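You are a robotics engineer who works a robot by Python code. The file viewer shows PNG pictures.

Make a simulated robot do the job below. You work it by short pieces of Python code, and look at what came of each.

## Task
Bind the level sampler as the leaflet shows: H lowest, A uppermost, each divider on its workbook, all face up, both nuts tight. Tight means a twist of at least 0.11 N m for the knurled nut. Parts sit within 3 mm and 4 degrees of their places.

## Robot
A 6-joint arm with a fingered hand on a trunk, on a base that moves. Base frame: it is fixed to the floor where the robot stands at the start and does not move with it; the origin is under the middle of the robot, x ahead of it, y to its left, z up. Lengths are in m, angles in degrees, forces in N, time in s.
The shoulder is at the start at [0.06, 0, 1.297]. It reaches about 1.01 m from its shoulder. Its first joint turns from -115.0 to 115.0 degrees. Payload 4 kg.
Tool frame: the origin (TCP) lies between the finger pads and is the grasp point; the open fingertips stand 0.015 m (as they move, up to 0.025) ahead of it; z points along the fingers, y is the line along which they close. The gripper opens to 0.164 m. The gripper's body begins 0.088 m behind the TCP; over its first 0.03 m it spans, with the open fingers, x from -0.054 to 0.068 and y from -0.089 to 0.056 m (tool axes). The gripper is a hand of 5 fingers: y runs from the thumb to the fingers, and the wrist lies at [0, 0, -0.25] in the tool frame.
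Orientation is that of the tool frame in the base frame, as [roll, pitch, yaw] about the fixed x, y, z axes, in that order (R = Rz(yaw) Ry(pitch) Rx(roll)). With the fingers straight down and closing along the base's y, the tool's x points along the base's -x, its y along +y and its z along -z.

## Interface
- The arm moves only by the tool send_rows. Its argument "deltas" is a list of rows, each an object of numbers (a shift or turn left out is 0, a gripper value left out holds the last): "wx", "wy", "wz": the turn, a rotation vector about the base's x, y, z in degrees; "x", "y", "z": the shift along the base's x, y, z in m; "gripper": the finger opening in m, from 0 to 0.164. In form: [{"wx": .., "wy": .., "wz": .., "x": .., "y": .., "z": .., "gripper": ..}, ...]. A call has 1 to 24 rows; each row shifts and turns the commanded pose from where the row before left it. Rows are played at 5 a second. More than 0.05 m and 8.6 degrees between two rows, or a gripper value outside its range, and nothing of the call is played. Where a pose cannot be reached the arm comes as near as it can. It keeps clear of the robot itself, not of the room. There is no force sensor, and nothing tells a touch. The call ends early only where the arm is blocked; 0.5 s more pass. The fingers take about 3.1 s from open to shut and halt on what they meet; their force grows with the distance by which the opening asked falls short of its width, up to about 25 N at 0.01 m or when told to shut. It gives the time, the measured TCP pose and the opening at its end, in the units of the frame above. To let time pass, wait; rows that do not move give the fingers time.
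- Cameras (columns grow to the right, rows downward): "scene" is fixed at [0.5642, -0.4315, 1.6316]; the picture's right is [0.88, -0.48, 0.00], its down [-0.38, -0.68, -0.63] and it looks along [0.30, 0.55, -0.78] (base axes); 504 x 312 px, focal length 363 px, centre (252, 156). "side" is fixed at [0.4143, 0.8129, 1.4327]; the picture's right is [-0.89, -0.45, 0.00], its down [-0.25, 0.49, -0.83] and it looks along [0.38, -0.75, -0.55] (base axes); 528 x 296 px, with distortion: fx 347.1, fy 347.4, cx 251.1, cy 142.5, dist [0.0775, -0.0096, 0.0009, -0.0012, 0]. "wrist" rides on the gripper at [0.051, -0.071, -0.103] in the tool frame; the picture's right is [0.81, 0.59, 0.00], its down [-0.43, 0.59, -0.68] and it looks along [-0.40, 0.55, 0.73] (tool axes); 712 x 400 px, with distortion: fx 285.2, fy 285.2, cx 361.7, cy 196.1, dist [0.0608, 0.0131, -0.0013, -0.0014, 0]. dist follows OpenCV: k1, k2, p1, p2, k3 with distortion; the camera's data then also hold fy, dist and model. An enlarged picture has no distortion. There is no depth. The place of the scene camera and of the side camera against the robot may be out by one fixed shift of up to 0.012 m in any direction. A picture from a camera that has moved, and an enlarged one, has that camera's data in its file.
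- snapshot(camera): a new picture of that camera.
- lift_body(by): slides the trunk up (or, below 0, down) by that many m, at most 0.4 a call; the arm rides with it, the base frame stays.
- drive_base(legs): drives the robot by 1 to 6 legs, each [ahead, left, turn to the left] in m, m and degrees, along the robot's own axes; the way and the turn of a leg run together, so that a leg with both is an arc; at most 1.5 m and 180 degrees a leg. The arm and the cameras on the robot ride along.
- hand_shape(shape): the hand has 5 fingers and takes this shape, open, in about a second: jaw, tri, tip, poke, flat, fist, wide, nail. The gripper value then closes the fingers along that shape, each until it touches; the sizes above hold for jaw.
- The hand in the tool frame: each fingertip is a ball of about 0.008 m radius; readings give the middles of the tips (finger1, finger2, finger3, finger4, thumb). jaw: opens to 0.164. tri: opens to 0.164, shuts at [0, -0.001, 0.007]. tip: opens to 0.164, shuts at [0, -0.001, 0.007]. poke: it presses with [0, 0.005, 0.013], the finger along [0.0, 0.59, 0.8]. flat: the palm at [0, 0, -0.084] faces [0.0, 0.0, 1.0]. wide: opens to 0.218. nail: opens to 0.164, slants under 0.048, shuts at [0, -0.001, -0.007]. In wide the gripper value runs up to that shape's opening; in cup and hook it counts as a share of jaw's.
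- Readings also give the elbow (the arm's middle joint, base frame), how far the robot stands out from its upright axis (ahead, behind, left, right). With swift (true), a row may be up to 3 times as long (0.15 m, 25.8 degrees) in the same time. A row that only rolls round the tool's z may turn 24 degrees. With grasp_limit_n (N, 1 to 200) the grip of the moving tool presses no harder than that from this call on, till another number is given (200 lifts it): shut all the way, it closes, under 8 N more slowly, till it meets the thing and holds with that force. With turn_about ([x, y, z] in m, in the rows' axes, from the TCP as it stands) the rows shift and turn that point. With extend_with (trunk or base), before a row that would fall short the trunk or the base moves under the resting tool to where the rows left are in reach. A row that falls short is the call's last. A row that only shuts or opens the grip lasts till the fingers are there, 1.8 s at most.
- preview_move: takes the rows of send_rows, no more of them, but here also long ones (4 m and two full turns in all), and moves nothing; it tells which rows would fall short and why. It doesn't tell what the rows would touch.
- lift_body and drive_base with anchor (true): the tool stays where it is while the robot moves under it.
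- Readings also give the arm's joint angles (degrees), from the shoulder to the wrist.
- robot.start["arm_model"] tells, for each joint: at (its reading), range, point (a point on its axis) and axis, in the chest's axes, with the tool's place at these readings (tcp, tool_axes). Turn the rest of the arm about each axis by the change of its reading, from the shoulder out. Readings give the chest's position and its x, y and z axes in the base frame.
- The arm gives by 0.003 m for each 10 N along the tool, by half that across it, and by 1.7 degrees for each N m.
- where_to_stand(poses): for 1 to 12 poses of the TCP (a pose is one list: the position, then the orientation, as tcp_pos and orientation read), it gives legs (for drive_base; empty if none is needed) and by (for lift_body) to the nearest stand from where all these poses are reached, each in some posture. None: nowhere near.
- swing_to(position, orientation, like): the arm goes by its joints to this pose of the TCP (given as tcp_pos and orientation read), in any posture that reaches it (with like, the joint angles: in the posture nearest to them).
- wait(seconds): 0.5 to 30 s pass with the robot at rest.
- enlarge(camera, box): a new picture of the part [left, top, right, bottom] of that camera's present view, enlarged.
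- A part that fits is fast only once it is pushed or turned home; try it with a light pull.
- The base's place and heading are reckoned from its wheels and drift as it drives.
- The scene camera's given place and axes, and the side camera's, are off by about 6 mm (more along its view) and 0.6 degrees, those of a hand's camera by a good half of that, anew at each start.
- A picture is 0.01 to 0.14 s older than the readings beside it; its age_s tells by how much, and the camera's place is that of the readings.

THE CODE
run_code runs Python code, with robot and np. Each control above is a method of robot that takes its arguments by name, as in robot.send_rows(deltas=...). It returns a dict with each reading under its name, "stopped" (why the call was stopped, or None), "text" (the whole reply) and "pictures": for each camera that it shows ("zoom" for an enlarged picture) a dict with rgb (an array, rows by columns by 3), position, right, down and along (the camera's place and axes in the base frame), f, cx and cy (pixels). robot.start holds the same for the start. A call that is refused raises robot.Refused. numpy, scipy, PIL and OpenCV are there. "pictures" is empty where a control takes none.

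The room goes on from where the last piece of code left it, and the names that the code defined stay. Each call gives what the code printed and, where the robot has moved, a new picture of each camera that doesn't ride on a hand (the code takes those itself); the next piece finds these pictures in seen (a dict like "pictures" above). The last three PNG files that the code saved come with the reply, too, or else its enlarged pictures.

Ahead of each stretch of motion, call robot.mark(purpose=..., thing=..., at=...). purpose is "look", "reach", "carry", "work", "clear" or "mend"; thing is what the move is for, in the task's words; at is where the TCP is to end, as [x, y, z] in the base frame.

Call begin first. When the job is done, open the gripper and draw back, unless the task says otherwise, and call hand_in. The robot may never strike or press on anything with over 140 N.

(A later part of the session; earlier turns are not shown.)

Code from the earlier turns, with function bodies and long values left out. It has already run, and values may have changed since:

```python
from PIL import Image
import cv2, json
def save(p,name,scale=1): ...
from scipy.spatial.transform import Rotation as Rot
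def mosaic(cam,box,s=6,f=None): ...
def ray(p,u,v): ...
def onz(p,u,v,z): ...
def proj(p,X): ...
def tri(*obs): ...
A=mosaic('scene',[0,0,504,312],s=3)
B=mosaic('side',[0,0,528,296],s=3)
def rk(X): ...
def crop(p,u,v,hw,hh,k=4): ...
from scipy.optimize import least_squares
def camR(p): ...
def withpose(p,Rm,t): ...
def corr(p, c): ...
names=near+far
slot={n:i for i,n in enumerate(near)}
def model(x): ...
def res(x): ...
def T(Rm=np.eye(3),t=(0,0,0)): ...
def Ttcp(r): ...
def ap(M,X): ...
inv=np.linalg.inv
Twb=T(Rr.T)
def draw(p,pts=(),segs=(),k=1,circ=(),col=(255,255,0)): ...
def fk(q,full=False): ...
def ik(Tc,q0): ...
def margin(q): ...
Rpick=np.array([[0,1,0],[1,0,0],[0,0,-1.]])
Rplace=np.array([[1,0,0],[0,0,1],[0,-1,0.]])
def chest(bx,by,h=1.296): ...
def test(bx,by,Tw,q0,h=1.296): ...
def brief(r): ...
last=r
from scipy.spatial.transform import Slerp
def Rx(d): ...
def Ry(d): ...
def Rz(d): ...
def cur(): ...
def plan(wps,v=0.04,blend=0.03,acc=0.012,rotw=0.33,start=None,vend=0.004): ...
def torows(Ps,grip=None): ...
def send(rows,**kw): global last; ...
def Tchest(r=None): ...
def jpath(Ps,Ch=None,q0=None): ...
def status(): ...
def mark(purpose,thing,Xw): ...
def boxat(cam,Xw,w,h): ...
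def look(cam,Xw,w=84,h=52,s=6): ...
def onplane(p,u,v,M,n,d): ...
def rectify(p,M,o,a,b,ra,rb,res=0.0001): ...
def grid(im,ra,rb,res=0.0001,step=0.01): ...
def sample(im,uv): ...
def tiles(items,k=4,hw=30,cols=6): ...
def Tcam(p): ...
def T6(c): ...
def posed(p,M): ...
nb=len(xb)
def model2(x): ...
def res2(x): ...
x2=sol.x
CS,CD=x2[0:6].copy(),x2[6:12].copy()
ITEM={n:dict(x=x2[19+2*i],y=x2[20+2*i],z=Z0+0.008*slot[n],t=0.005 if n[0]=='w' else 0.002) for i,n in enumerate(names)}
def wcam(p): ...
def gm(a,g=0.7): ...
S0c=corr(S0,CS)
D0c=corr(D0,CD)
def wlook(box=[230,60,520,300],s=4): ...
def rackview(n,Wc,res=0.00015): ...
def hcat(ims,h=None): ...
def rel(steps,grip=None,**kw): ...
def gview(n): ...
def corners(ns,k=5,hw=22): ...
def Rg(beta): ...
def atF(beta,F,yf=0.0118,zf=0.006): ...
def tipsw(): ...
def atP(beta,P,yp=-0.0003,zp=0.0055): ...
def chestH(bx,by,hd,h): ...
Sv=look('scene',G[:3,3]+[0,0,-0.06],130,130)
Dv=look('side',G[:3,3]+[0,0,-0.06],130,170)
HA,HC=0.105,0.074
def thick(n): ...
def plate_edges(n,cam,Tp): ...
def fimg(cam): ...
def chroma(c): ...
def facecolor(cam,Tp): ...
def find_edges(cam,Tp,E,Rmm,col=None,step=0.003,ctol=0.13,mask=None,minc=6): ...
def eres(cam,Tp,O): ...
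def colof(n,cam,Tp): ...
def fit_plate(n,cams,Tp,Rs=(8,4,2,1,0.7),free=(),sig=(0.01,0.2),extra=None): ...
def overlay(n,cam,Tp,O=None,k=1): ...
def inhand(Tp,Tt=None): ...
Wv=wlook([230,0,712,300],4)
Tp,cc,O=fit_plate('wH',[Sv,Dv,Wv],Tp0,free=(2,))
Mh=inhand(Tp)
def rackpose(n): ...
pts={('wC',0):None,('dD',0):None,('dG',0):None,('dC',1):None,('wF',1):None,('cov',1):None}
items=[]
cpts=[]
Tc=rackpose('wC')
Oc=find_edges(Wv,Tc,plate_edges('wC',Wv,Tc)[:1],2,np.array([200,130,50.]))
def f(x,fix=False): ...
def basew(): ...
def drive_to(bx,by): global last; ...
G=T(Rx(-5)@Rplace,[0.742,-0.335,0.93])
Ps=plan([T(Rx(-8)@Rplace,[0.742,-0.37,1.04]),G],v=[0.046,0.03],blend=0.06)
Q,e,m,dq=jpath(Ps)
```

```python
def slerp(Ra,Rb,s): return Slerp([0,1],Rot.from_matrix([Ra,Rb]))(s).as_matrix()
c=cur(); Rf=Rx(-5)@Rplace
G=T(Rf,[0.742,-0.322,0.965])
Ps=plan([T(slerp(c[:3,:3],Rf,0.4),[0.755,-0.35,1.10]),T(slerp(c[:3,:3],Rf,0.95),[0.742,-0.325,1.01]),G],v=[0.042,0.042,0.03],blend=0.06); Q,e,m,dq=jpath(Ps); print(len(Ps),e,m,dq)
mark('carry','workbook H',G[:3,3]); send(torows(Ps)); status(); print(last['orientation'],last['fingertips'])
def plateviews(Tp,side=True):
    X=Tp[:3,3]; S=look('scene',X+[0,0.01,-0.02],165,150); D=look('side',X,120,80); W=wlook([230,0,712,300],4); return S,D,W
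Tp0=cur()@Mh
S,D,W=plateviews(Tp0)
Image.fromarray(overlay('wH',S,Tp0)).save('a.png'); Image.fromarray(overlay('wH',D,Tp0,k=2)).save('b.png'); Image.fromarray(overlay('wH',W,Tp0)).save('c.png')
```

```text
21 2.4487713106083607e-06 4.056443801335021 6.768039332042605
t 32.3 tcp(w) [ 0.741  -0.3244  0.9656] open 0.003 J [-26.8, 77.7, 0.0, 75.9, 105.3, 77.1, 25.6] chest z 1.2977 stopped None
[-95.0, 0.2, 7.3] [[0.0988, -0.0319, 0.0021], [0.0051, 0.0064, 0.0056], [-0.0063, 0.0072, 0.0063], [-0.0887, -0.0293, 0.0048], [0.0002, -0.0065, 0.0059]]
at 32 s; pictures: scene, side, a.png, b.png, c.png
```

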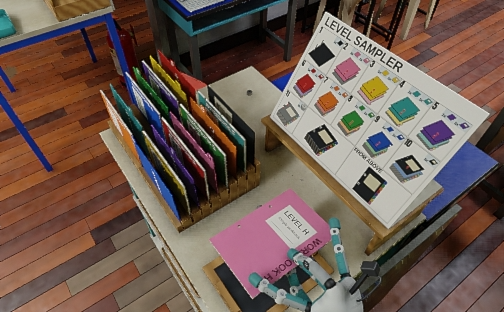

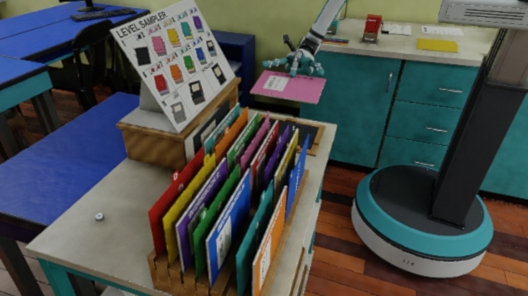

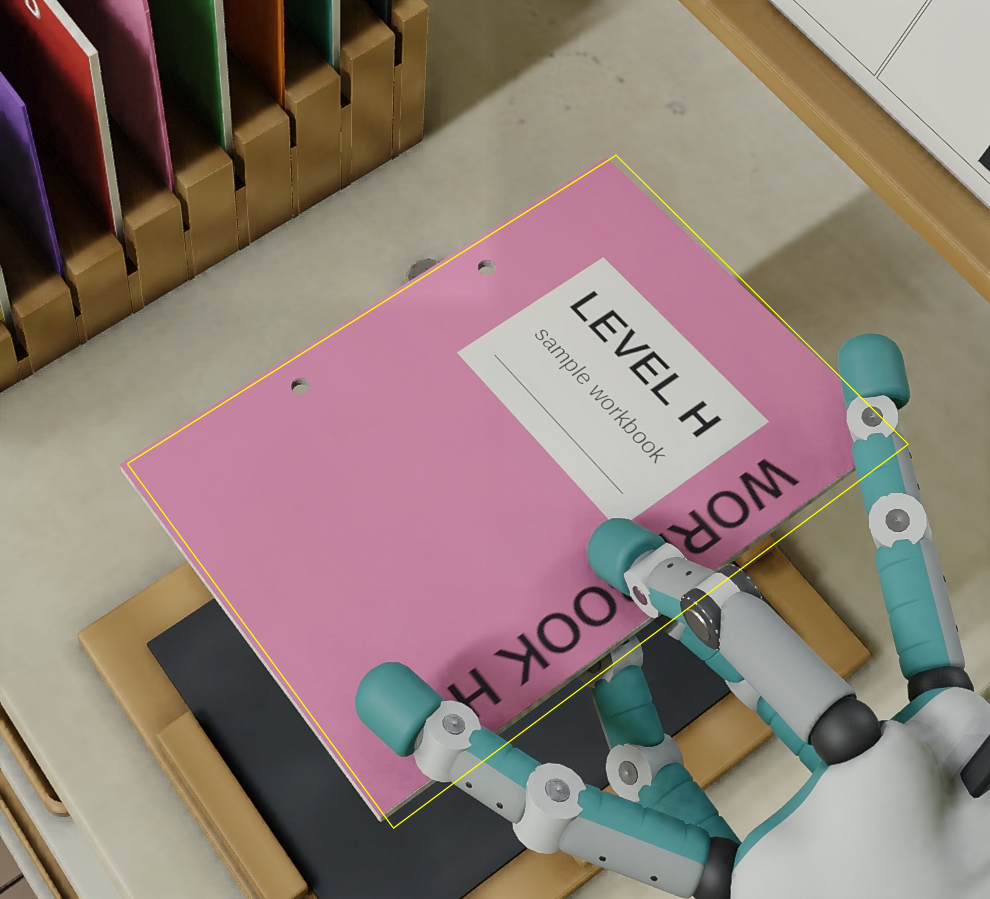

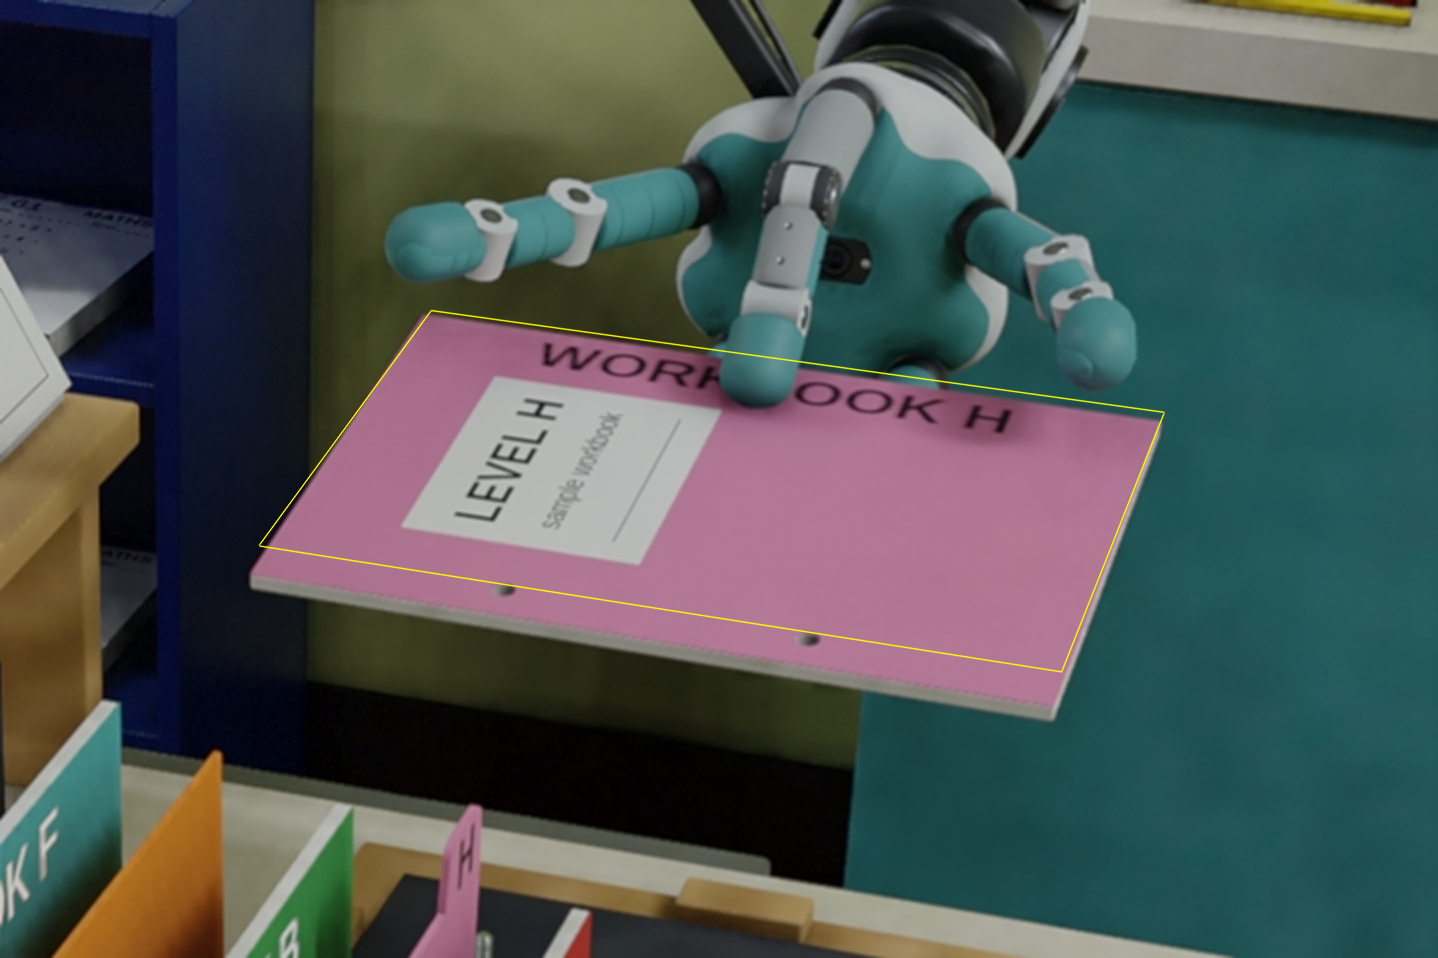

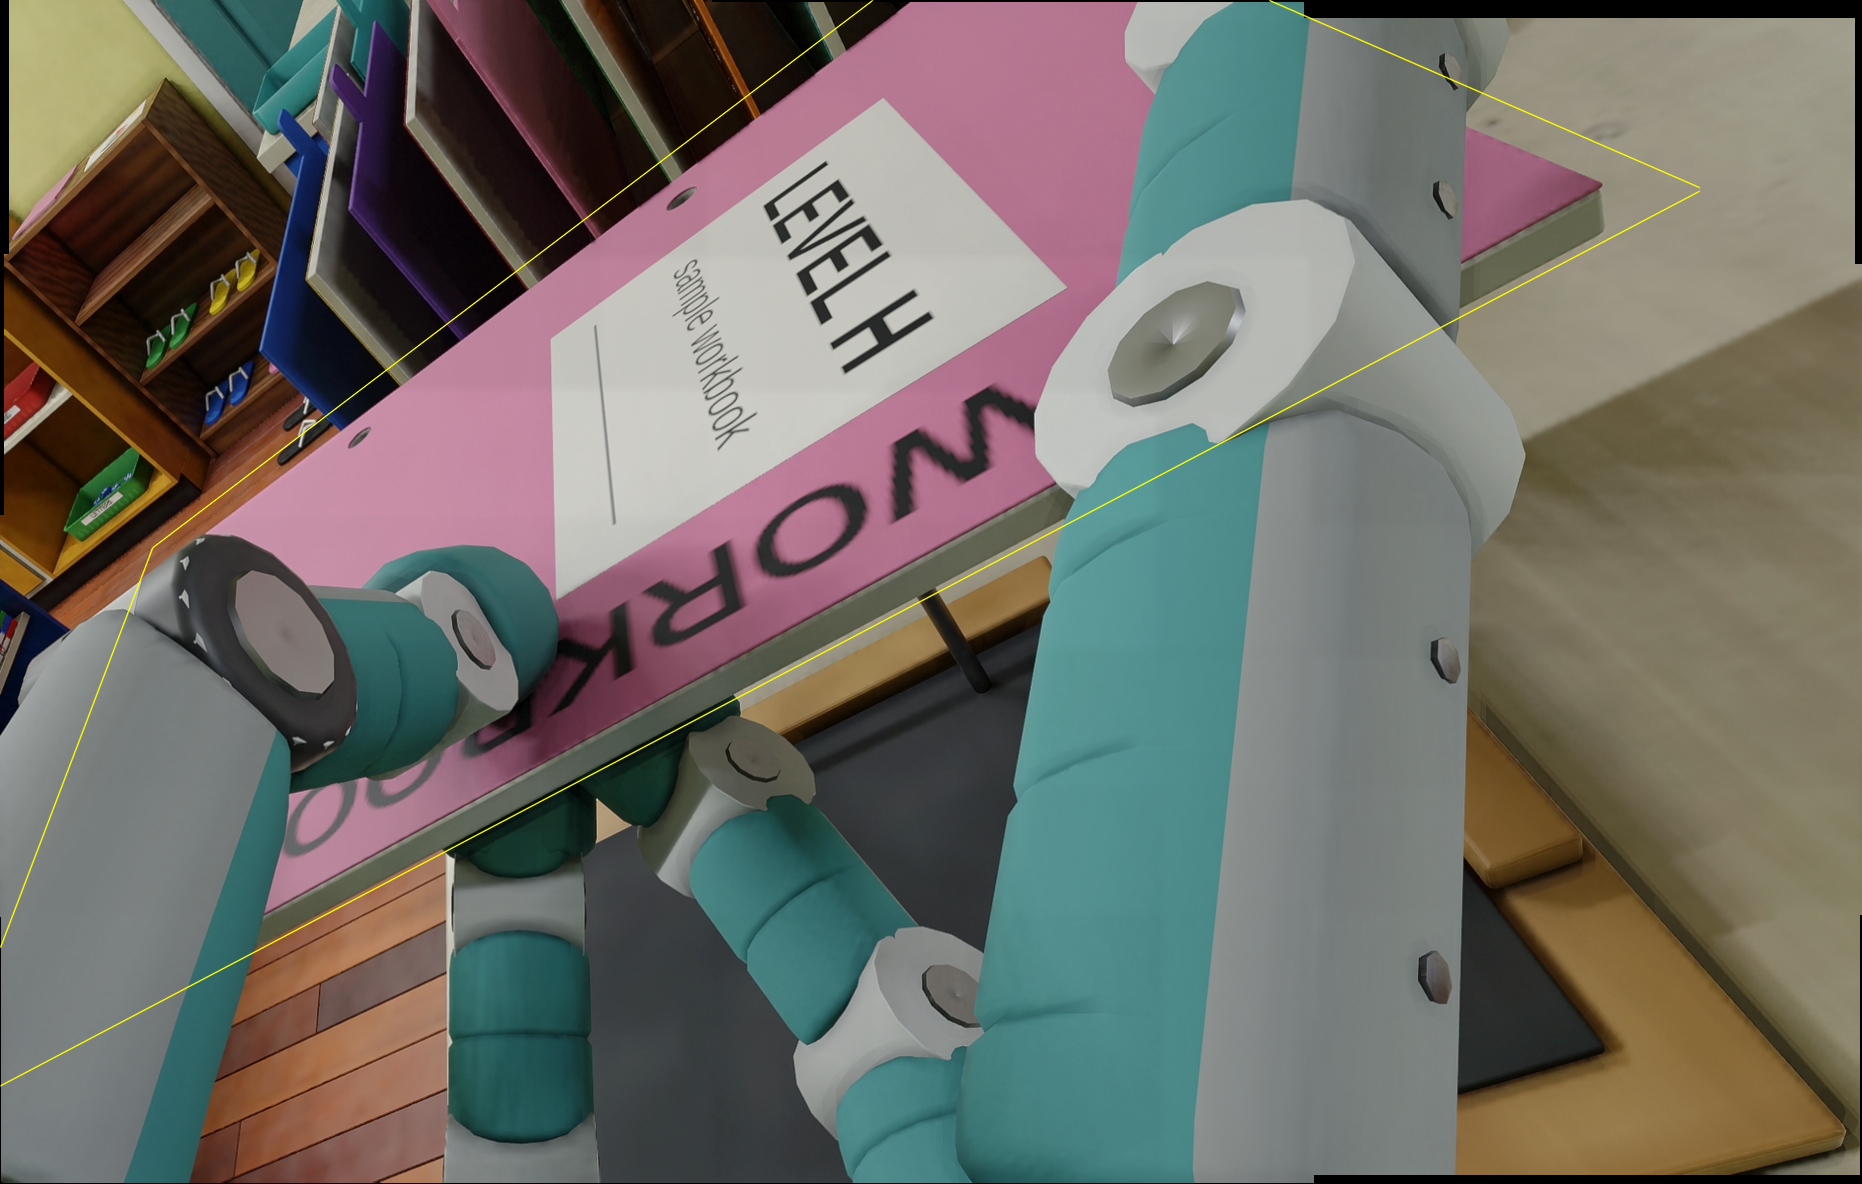

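```python
Tp,cc,O=fit_plate('wH',[S,D],Tp0,Rs=(12,8,4,2,1,0.7)); print(Tp[:3,3],Rot.from_matrix(Tp[:3,:3]@Rplace.T).as_rotvec(degrees=True))
Tw_,_,Ow=fit_plate('wH',[W],cur()@T(Rx(-2),[-0.001,-0.002,-0.011])@T(t=[0,0,HC]),Rs=(6,3,2,1,0.5)); Mw=inhand(Tw_); inhand(Tp)
Image.fromarray(hcat([overlay('wH',c,Tp,o) for c,o in zip(cc,O)],800)).save('a.png')
j=x2[19+2*len(names):nb]; POST=np.array([[j[0],j[1],0]+Rz(np.degrees(j[2]))@[s*0.04,0,j[3]] for s in (-1,1)]); print(POST)
def postview(cam,P,ra=(-0.007,0.007),rb=(-0.004,0.02),res=0.00005):
    d=P-cam['position']; d[2]=0; d/=np.linalg.norm(d); a=np.array([d[1],-d[0],0])
    im=gm(rectify(cam,np.eye(4),P,a,[0,0,-1],ra,rb,res),0.7)
    for x in (-0.0025,0.0025): cv2.line(im,(int((x-ra[0])/res),0),(int((x-ra[0])/res),im.shape[0]),(255,0,0),1)
    cv2.line(im,(0,int(-rb[0]/res)),(im.shape[1],int(-rb[0]/res)),(255,0,0),1); return im
Image.fromarray(np.hstack([postview(c,P.copy()) for c in (S0c,D0c) for P in POST])).save('b.png')
```

```text
fit [(210, 0.31), (230, 0.42)] []
[ 0.7411 -0.2609  0.9615] [-5.8536 -0.4284 -0.0312]
fit [(110, 0.14)] []
in hand: fore-edge middle [ 0.0003  0.0005 -0.0058] turn xyz [-0.08  0.17 -0.32]
in hand: fore-edge middle [ 0.     -0.0025 -0.0105] turn xyz [-0.85  0.22 -0.61]
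[[ 0.7017 -0.1934  0.8542]
 [ 0.7817 -0.1932  0.8542]]
at 32 s; pictures: b.png
```

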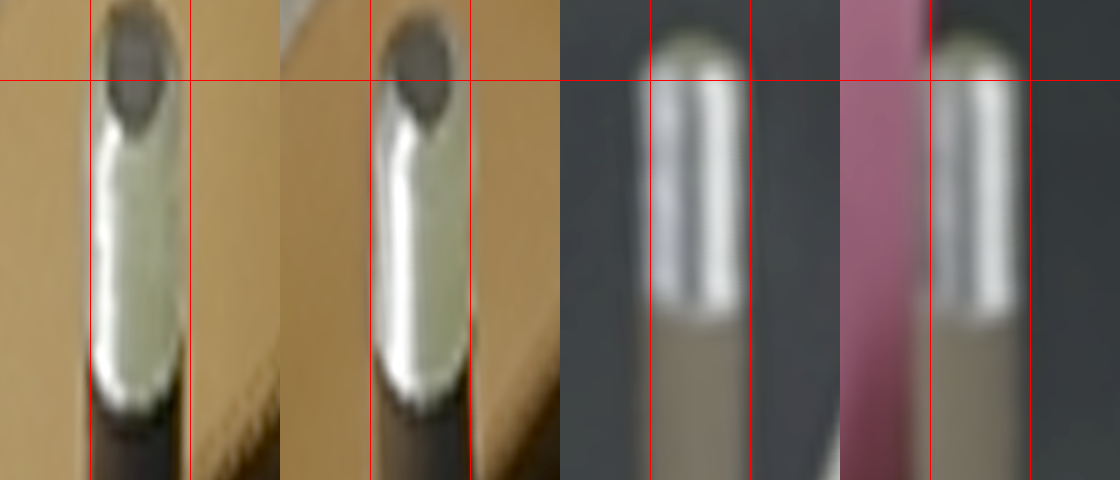

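```python
def unrect(cam,P,px,py,ra=(-0.007,0.007),rb=(-0.004,0.02),res=0.00005):
    d=P-cam['position']; d[2]=0; d/=np.linalg.norm(d); a=np.array([d[1],-d[0],0]); return proj(cam,P+a*(ra[0]+px*res)+np.array([0,0,-1])*(rb[0]+py*res))
newP=[]
for P,s_,d_ in zip(POST,[(135,68),(144,72)],[(131,52),(134,52)]):
    X,e=tri((S0c,*unrect(S0c,P.copy(),*s_)),(D0c,*unrect(D0c,P.copy(),*d_))); print(X,e); newP.append(X)
POST=np.array(newP); print(np.linalg.norm(POST[1]-POST[0]))
PM=POST.mean(0); PYAW=np.degrees(np.arctan2(POST[1,1]-POST[0,1],POST[1,0]-POST[0,0])); print(PM,PYAW)
HOLE=0.062
def holes(Tp,n,y=None): return ap(Tp,np.array([[s*0.04,thick(n) if y is None else y,HOLE] for s in (-1,1)]))
# where are the holes, as seen, in the fitted plate frame?
ra=(-0.055,0.055); rb=(0.05,0.078)
def holeview(cams,Tp,res=0.00007):
    ims=[]
    for c in cams:
        im=gm(rectify(c,Tp,[0,0,0],[1,0,0],[0,0,-1],(-0.055,0.055),(-0.078,-0.048),res),0.8)
        for s in (-1,1): cv2.circle(im,(int((s*0.04+0.055)/res*16),int((0.078-HOLE)/res*16)),int(0.0032/res*16),(0,255,0),1,cv2.LINE_AA,4)
        ims.append(im)
    return np.vstack(ims)
Image.fromarray(holeview(cc,Tp)).save('a.png')
def plate_goal(n,tilt,gap):
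    """pose of the plate with the underside of its holes 'gap' over the post tops, spine down by tilt"""
    Rm=Rz(PYAW)@Rx(-tilt)@Rplace; return T(Rm,PM+[0,0,gap]-Rm@[0,thick(n),HOLE])
Mt=inv(cur())@Tp
G=plate_goal('wH',4,0.005)@inv(Mt); print(G[:3,3]); print(jpath([cur(),G]))
```

```text
[ 0.7017 -0.1934  0.8554] [0.00041766062510532735, 0.00041766062510523053]
[ 0.7819 -0.1936  0.8553] [0.000247589841465905, 0.00024758984146573736]
0.0801126594654494
[ 0.7418 -0.1935  0.8554] -0.0968165092428848
[ 0.7415 -0.3186  0.8709]
(array([[-26.8777,  78.3081,  74.8987, 105.0786,  77.0282,  26.0552],
       [-27.3672,  95.9091,  55.8507, 106.1107,  78.06  ,  27.6556]]), np.float64(9.67063303982535e-07), np.float64(2.9400434552388077), np.float64(19.047995850817614))
at 32 s; pictures: a.png
```

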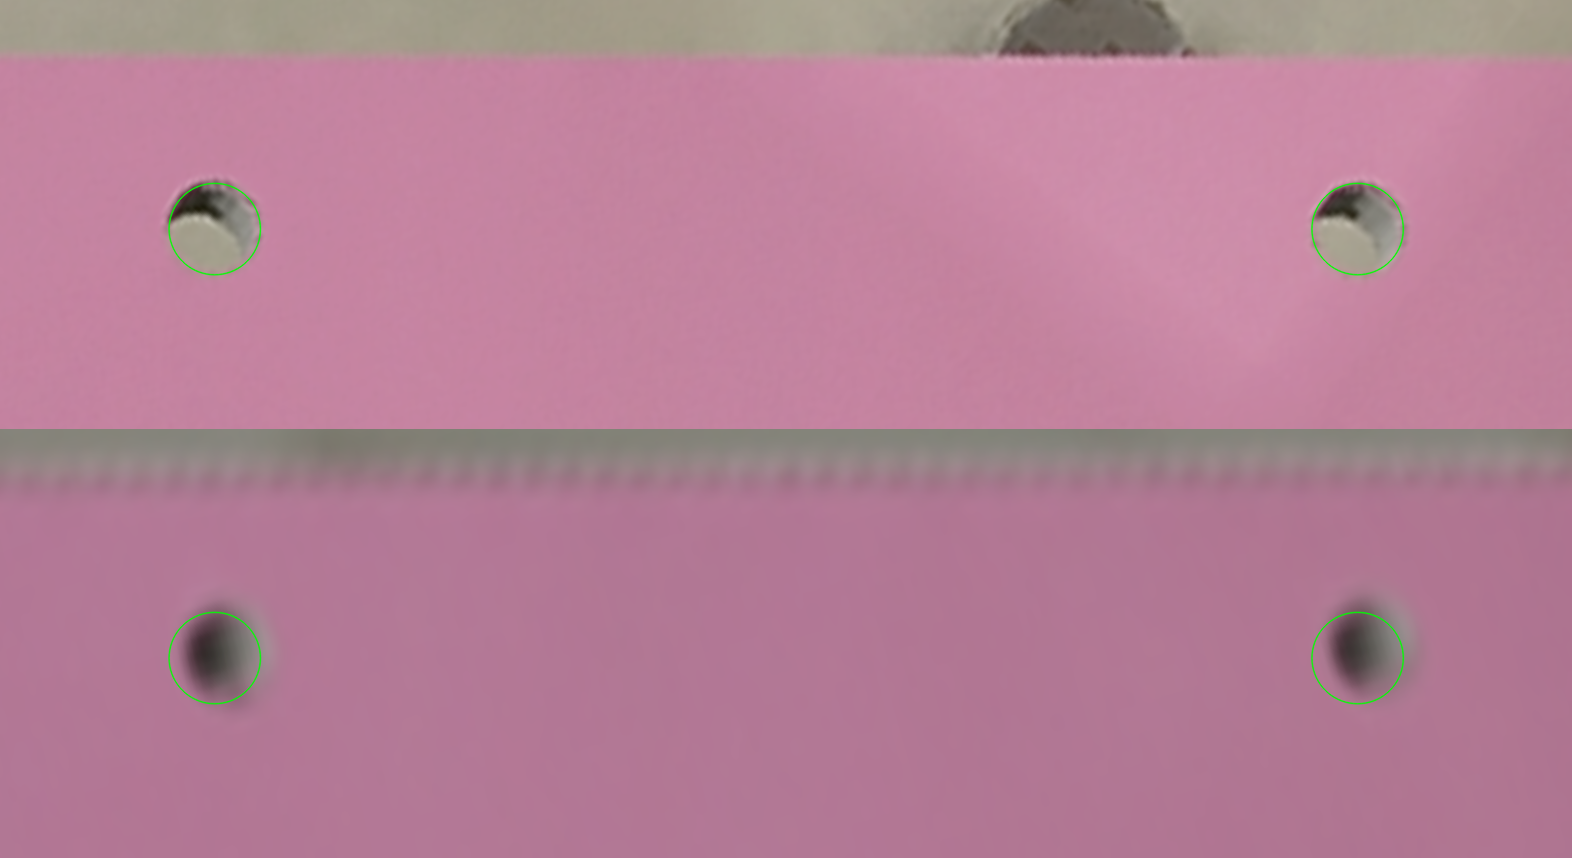

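```python
def report(Tp,n):
    h=holes(Tp,n); print('holes - posts (mm)',((h-POST)*1000).round(2).tolist(),'tilt,roll,yaw',Rot.from_matrix(Tp[:3,:3]@Rplace.T).as_rotvec(degrees=True).round(2))
def closeview(S,Tp,n,W=None):
    ims=[]
    for cam in [S]+([W] if W is not None else []):
      for P,h in zip(POST,holes(Tp,n,0)):
        uv=proj(cam,P); k=8 if cam is S else 4; hw=int(200/k); im=gm(crop(cam,uv[0],uv[1],hw,hw,k),0.8); o=np.round(uv)-hw
        a=np.linspace(0,2*np.pi,40); ring=np.stack([np.cos(a),np.sin(a),0*a],1)
        for Pts,col in ((P+0.0015*ring,(255,0,0)),(h+0.0032*ring,(0,255,0))):
            cv2.polylines(im,[(((proj(cam,Pts)-o+0.5)*k-0.5)*16).astype(np.int32)],True,col,1,cv2.LINE_AA,4)
        ims.append(im)
    return np.hstack(ims)
def measure(n,Tp0,Rs=(4,2,1,0.7),wrist=False):
    X=Tp0[:3,3]; S=look('scene',X+[0,0.005,0],150,135); D=look('side',X,105,60)
    Tp,cc,O=fit_plate(n,[S,D],Tp0,Rs=Rs); report(Tp,n)
    Image.fromarray(hcat([overlay(n,c,Tp,o) for c,o in zip(cc,O)],640)).save('a.png'); Image.fromarray(closeview(S,Tp,n)).save('b.png')
    return Tp,S,D
mark('carry','workbook H',G[:3,3]); send(torows(plan([G],v=0.025))); status()
Tp,S,D=measure('wH',cur()@Mt)
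```

```text
t 34.0 tcp(w) [ 0.7412 -0.3191  0.8704] open 0.0032 J [-27.3, 95.1, 0.0, 57.4, 106.6, 78.0, 26.8] chest z 1.2978 stopped None
fit [(205, 0.31), (213, 0.43)] []
holes - posts (mm) [[1.23, -0.62, 3.25], [1.12, -0.88, 3.47]] tilt,roll,yaw [-4.18 -0.04 -0.28]
at 34 s; pictures: scene, side, a.png, b.png
```

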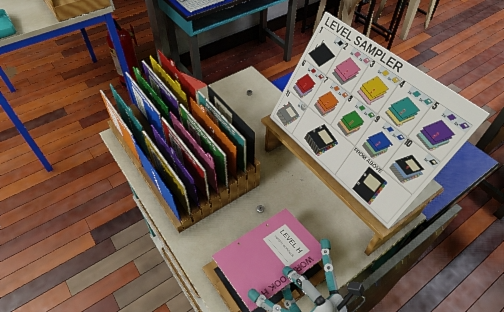

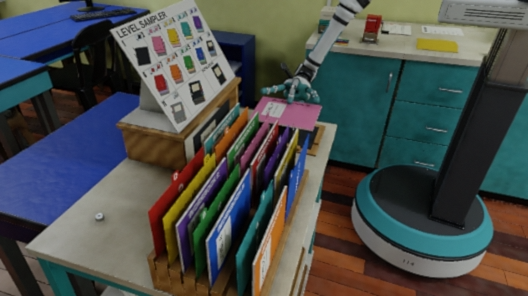

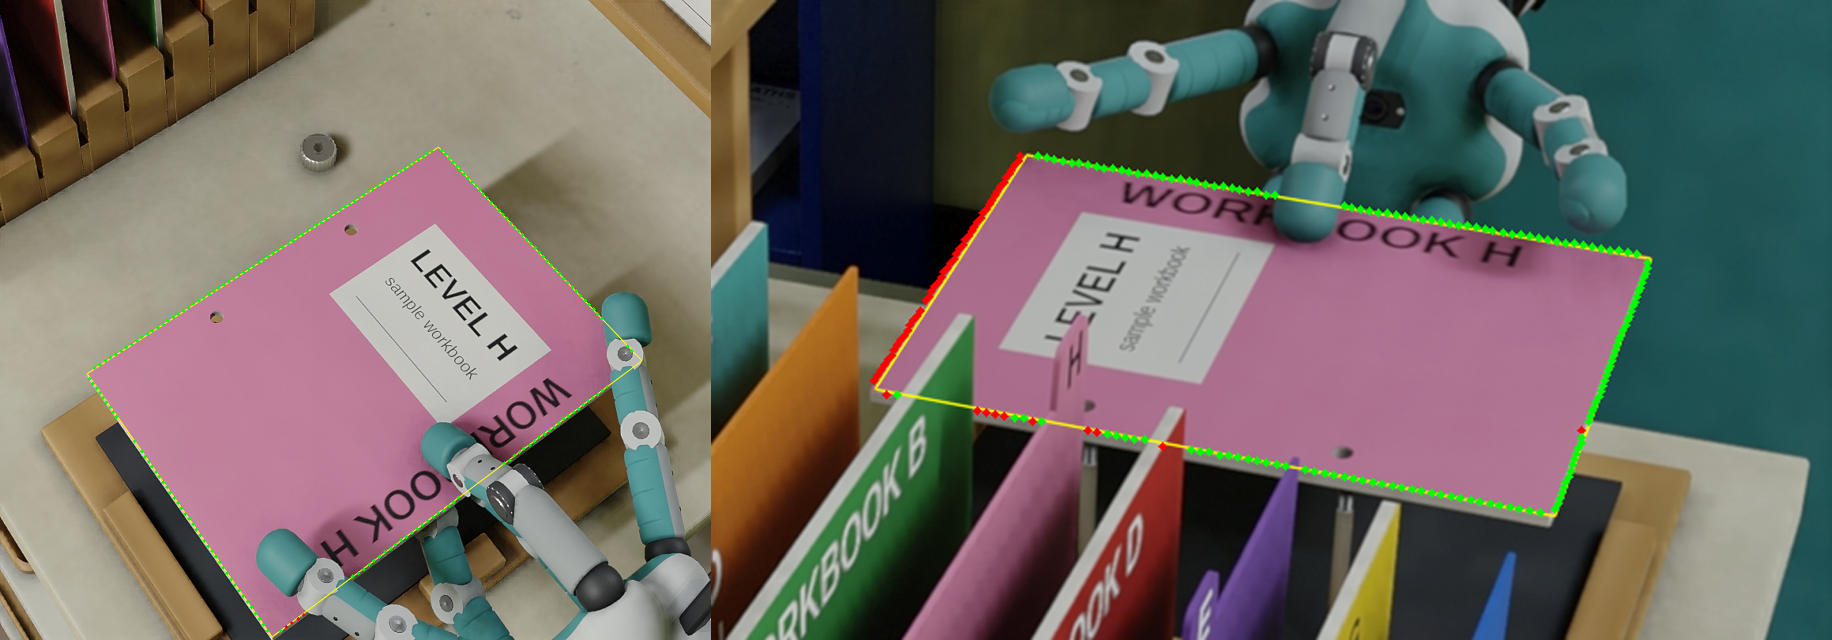

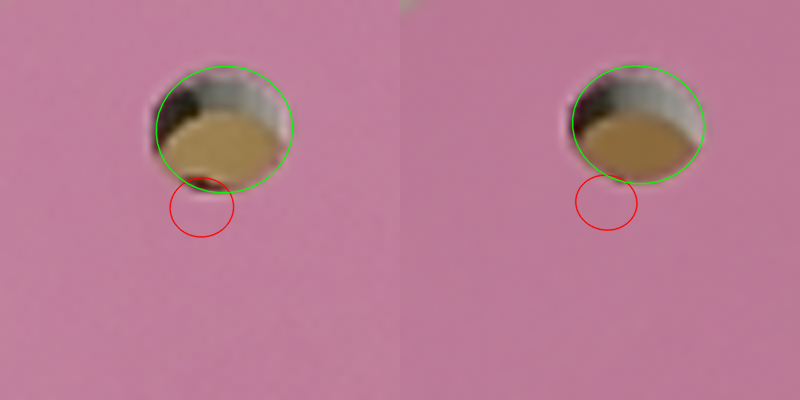

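```python
Mt=inv(cur())@Tp
wp=[plate_goal('wH',4.2,0.002)@inv(Mt),plate_goal('wH',4.2,-0.008)@inv(Mt)]
mark('carry','workbook H',wp[-1][:3,3]); Ps=plan(wp,v=[0.0012,0.003],blend=0.0005,vend=0.001,acc=0.003); print(len(Ps)); send(torows(Ps)); status()
Tp,S,D=measure('wH',cur()@Mt)
```

```text
7
t 35.8 tcp(w) [ 0.7418 -0.3192  0.8595] open 0.003 J [-27.3, 97.3, 0.0, 54.4, 105.9, 77.9, 27.7] chest z 1.2978 stopped None
fit [(204, 0.24), (197, 0.82)] []
holes - posts (mm) [[0.21, -0.43, -10.09], [0.1, -0.27, -9.6]] tilt,roll,yaw [-5.17 -0.24  0.01]
at 36 s; pictures: scene, side, a.png, b.png
```

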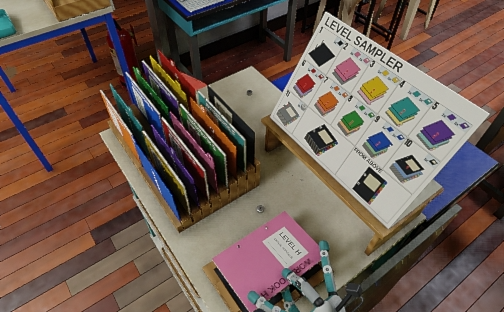

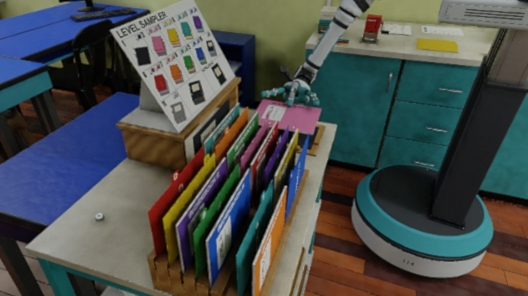

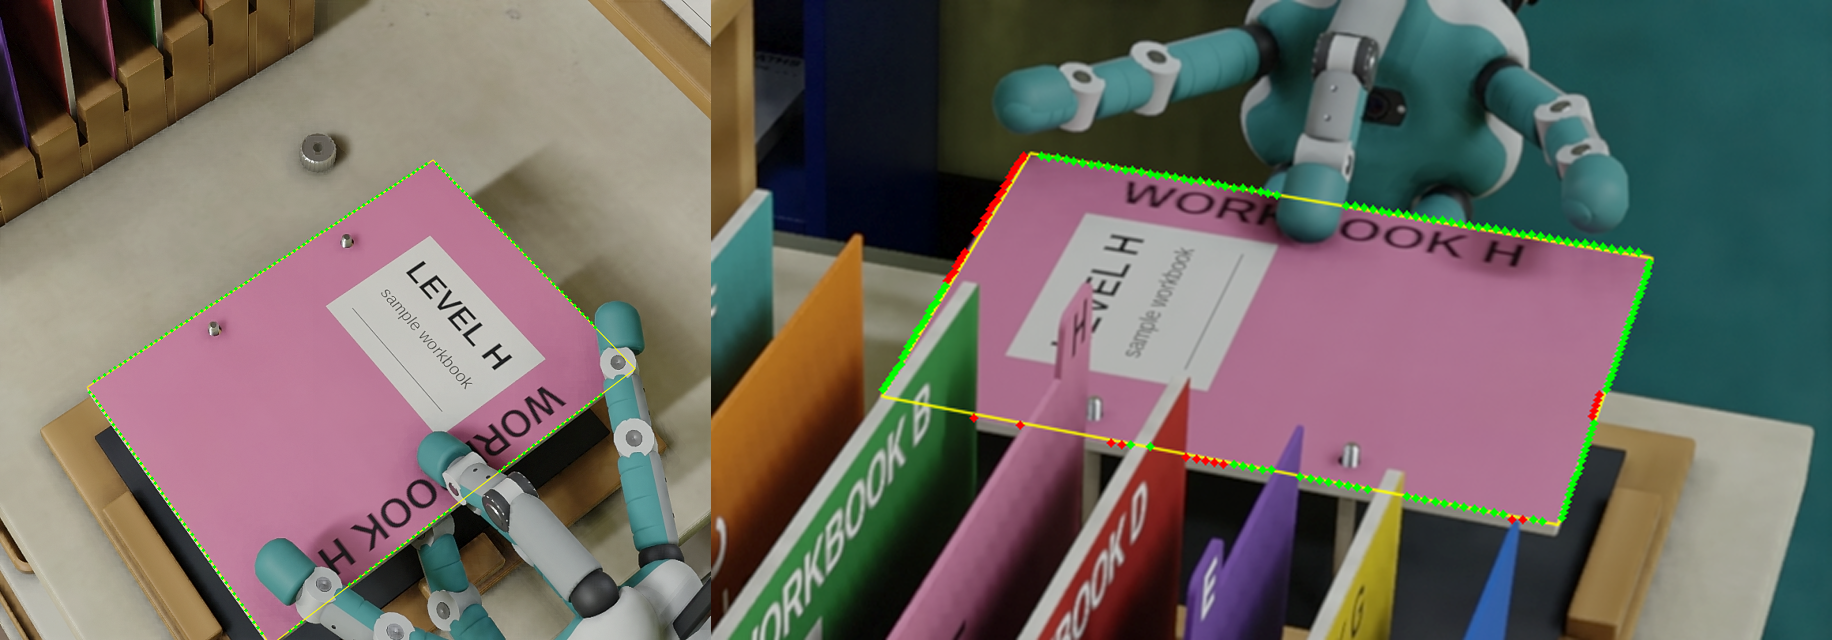

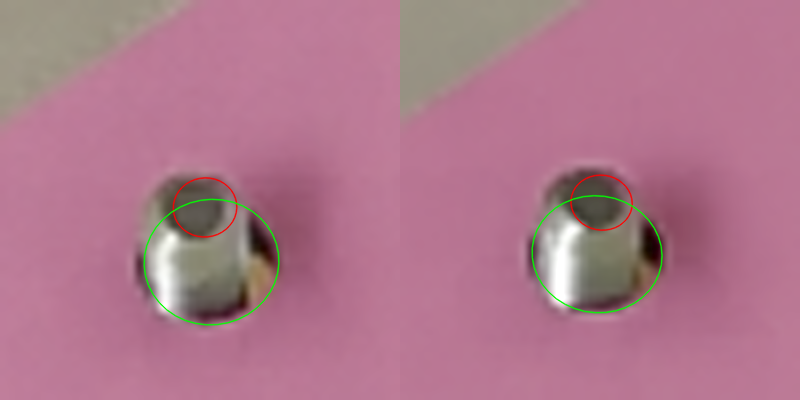

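```python
for s_,d_ in [((1151,1562),(1288,184)),((1235,1499),(1225,173)),((1260,1529),(1230,164)),((1177,1595),(1292,172)),((674,1366),(1408,388)),((1464,1384),(1067,147)),((781,1445),(1396,317))]:
    print(tri((S0c,*s_),(D0c,*d_)))
Ac,Bc=corr(A,CS),corr(B,CD)
print('table edge',onz(Ac,925,930,0.78),onz(Ac,1279,657,0.78),onz(Bc,1001,373,0.78))
for z in (0.76,0.77,0.78): print('bar',z,onz(Ac,1000,922,z),onz(Bc,869,345,z))
```

```text
(array([ 0.7212, -0.333 ,  0.7954]), [0.0008441245791778149, 0.0008441245791776763])
(array([ 0.7609, -0.3335,  0.7951]), [0.0002512684954987422, 0.0002512684954987583])
(array([ 0.7615, -0.3472,  0.7939]), [9.971407993656254e-05, 9.971407993653237e-05])
(array([ 0.7219, -0.3477,  0.7954]), [0.0012121603586323147, 0.0012121603586324238])
(array([ 0.6166, -0.1622,  0.7864]), [0.0005359769224034955, 0.0005359769224035426])
(array([ 0.8671, -0.3497,  0.784 ]), [0.00021730079016824637, 0.0002173007901682697])
(array([ 0.6334, -0.2158,  0.7935]), [0.00016067397269815448, 0.00016067397269839808])
table edge [ 0.759  -0.3808  0.78  ] [ 1.1647 -0.39    0.78  ] [ 0.5816 -0.3803  0.78  ]
bar 0.76 [ 0.8154 -0.407   0.76  ] [ 0.7546 -0.4274  0.76  ]
bar 0.77 [ 0.8118 -0.4081  0.77  ] [ 0.751  -0.4098  0.77  ]
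bar 0.78 [ 0.8082 -0.4092  0.78  ] [ 0.7474 -0.3922  0.78  ]
at 36 s; pictures: none, as the robot has not moved
```

```python
def plate_goal(n,tilt,gap,ymid=False):
    Rm=Rz(PYAW)@Rx(-tilt)@Rplace; P=T(Rm,PM+[0,0,gap]-Rm@[0,thick(n),HOLE])
    if ymid: P[:2,3]+=PM[:2]-ap(P,[0,thick(n)/2,HOLE])[:2]
    return P
def handspheres(shut):
    k=0.004 if shut else 0; L=[]
    for s in (-1,1):
        L+=[(s*0.008,0.012-k*1.2,0.006,0.0107),(s*0.013,0.0185-k*1.1,0,0.0107),(s*0.018,0.025-k,-0.006,0.0125),(s*0.022,0.031-k*.8,-0.021,0.011),(s*0.027,0.037-k*.6,-0.036,0.0135),(s*0.026,0.036,-0.06,0.011),(s*0.025,0.034,-0.083,0.012),(s*0.022,0.034,-0.105,0.022)]
    L+=[(0,0,-0.16,0.048),(0,0,-0.2,0.062),(0,0,-0.25,0.07)]
    return np.array(L)
STACK=0.788
def boxes(): return [((0.721,-0.348,0),(0.761,-0.333,0.7955)),((0.616,-0.350,0),(0.867,-0.162,0.786)),((0.58,-0.383,0),(1.17,0.41,0.780)),((0.75,-0.43,0),(1.26,-0.405,0.772)),((0.6368,-0.330,0),(0.8468,-0.1815,STACK))]
def clearance(P,shut):
    H=handspheres(shut); X=ap(P,H[:,:3]); return min((np.linalg.norm(X-np.clip(X,lo,hi),axis=1)-H[:,3]).min() for lo,hi in boxes())
def pickstand(X,reach=0.67):
    bx=0.19 if X[0]>0.72 else 0.15; dx=X[0]-bx-0.06; dy=min(np.sqrt(max(reach**2-dx**2,0.01)),0.47); return np.array([bx,X[1]-dy+0.0075])
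def atFt(Rm,F): return T(Rm,np.array(F)-Rm@[0,0.012,0.006])
def release_plan(n,Mt,tilt,zF_drop,nextpose):
    # lowest pinched pose that leaves 4 mm under the opened fingers
    for gap in np.arange(-0.066,0.0,0.0005):
        P=plate_goal(n,tilt,gap,True)
        if PM[2]+gap<STACK+0.004: continue
        A_=P@inv(Mt)
        if clearance(A_,False)>0.004: break
    PA=plan([A_],v=0.007,vend=0.003)
    F=ap(A_,[0,0.012,0.006]); Rn=nextpose[:3,:3]; R1=Rx(-12)@A_[:3,:3]; R2=Rx(-22)@A_[:3,:3]
    wp=[atFt(R1,F+[0,-0.018,-zF_drop]),atFt(R2,F+[0,-0.042,0.0]),T(slerp(R2,Rn,0.25),F+[0,-0.055,0.07]),nextpose]
    PB=plan(wp,v=[0.022,0.03,0.046,0.046],blend=0.015,start=A_)
    print('release: hole gap',round(gap,4),'tcp',A_[:3,3],'rows',len(PA)-1,len(PB)-1,'clear',np.round([clearance(p,False) for p in PB[:8]],4),'joints',jpath(PA+PB[1:])[1:])
    return PA,PB
def lookpose(n,beta,dy=0):
    v=ITEM[n]; return atF(beta,[v['x']+v['t']+0.008,v['y']+dy,v['z']+0.05])
ITEM['dH']['t']=0.0016
for n in names: ITEM[n]['t']=thick(n)
# take the drift of the drive into the frame
def relocate(Ttrue):
    """planar correction of the base frame so that the tool reads as Ttrue"""
    global Twb
    c=cur(); dyaw=Rot.from_matrix(Ttrue[:3,:3]@c[:3,:3].T).as_rotvec(degrees=True)[2]
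    Dm=T(Rz(dyaw)); Dm[:2,3]=(Ttrue[:3,3]-Rz(dyaw)@c[:3,3])[:2]; Twb=Dm@Twb; print('relocate',(Ttrue[:3,3]-c[:3,3]),round(dyaw,2))
Mt=inv(cur())@Tp; inhand(Tp)
LP=lookpose('dH',14); stand=pickstand(LP[:3,3]); sh=basew()[:2,3]-stand; NP=LP.copy(); NP[:2,3]+=sh; print(stand,NP[:3,3])
PA,PB=release_plan('wH',Mt,10,0.004,NP)
```

```text
in hand: fore-edge middle [ 0.0001 -0.0018 -0.0099] turn xyz [-1.77  0.09 -0.83]
[ 0.19   -0.3875] [ 0.6912 -0.3018  1.0195]
release: hole gap -0.04 tcp [ 0.7415 -0.3176  0.8398] rows 5 22 clear [0.0043 0.0058 0.0068 0.0069 0.0075 0.0141 0.0234 0.0365] joints (np.float64(1.7221494325520753e-06), np.float64(3.291497140803571), np.float64(8.32264782126968))
at 36 s; pictures: none, as the robot has not moved
```

```python
mark('carry','workbook H',PA[-1][:3,3]); rows=torows(PA)+[dict(gripper=0.014)]
send(rows); status(); print(last['orientation'],last['fingertips'],PA[-1][:3,3])
Tp,S,D=measure('wH',cur()@Mt,Rs=(8,4,2,1,0.7))
```

```text
t 38.2 tcp(w) [ 0.7413 -0.3157  0.8392] open 0.0148 J [-27.7, 97.5, 0.0, 54.1, 104.3, 73.6, 28.4] chest z 1.2978 stopped None
[-97.9, 0.8, 6.9] [[0.0972, -0.032, 0.001], [0.0083, 0.0124, 0.0056], [-0.0089, 0.0116, 0.0074], [-0.0895, -0.0295, 0.0044], [-0.0001, -0.0126, 0.0051]] [ 0.7415 -0.3176  0.8398]
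fit [(193, 0.39), (125, 0.26)] []
holes - posts (mm) [[0.06, -2.08, -55.25], [-0.06, -1.98, -55.89]] tilt,roll,yaw [-16.76   0.57   0.06]
at 38 s; pictures: scene, side, a.png, b.png
```

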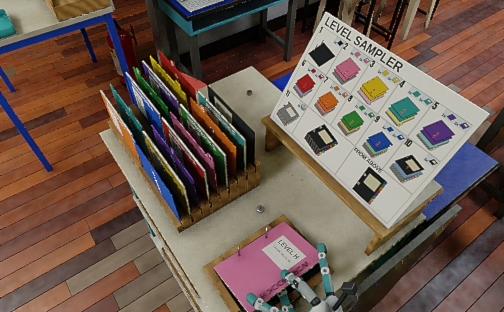

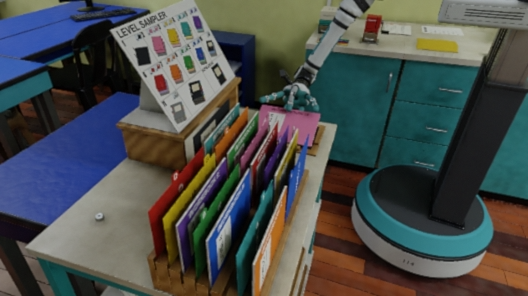

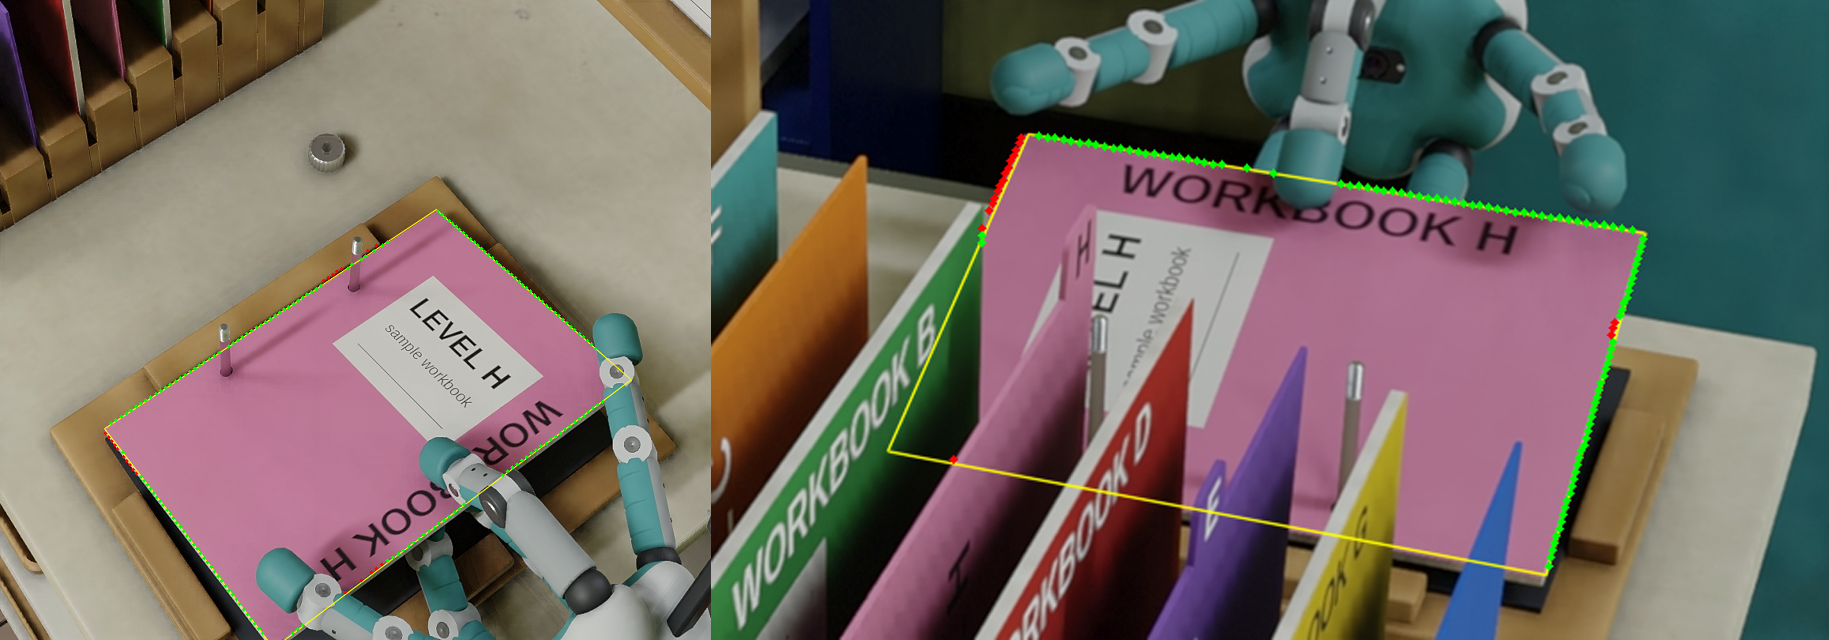

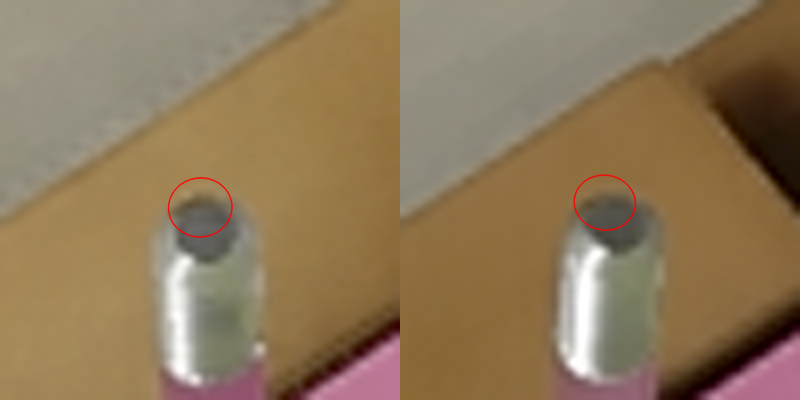

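```python
mark('clear','workbook H',PB[-1][:3,3]); send(torows(PB)); status(); print(last['orientation'],last['fingertips'])
def stackpose(ztop): return T(Rz(PYAW)@Rplace,[PM[0],PM[1]-HOLE,ztop])
Tp,S,D=measure('wH',stackpose(0.7925))
```

```text
t 42.9 tcp(w) [ 0.6925 -0.3017  1.0198] open 0.0139 J [-54.4, 49.4, 0.0, 80.9, -14.8, 40.9, 57.4] chest z 1.296 stopped None
[166.4, -0.3, 97.1] [[0.1086, -0.0355, -0.0074], [0.008, 0.0115, 0.0071], [-0.0089, 0.0116, 0.0074], [-0.1121, -0.037, -0.0106], [0.0004, -0.0148, 0.0059]]
fit [(79, 0.2), (155, 0.23)] []
holes - posts (mm) [[0.66, -1.69, -65.61], [0.55, -1.69, -65.48]] tilt,roll,yaw [ 0.16  0.02 -0.09]
at 43 s; pictures: scene, side, a.png, b.png
```

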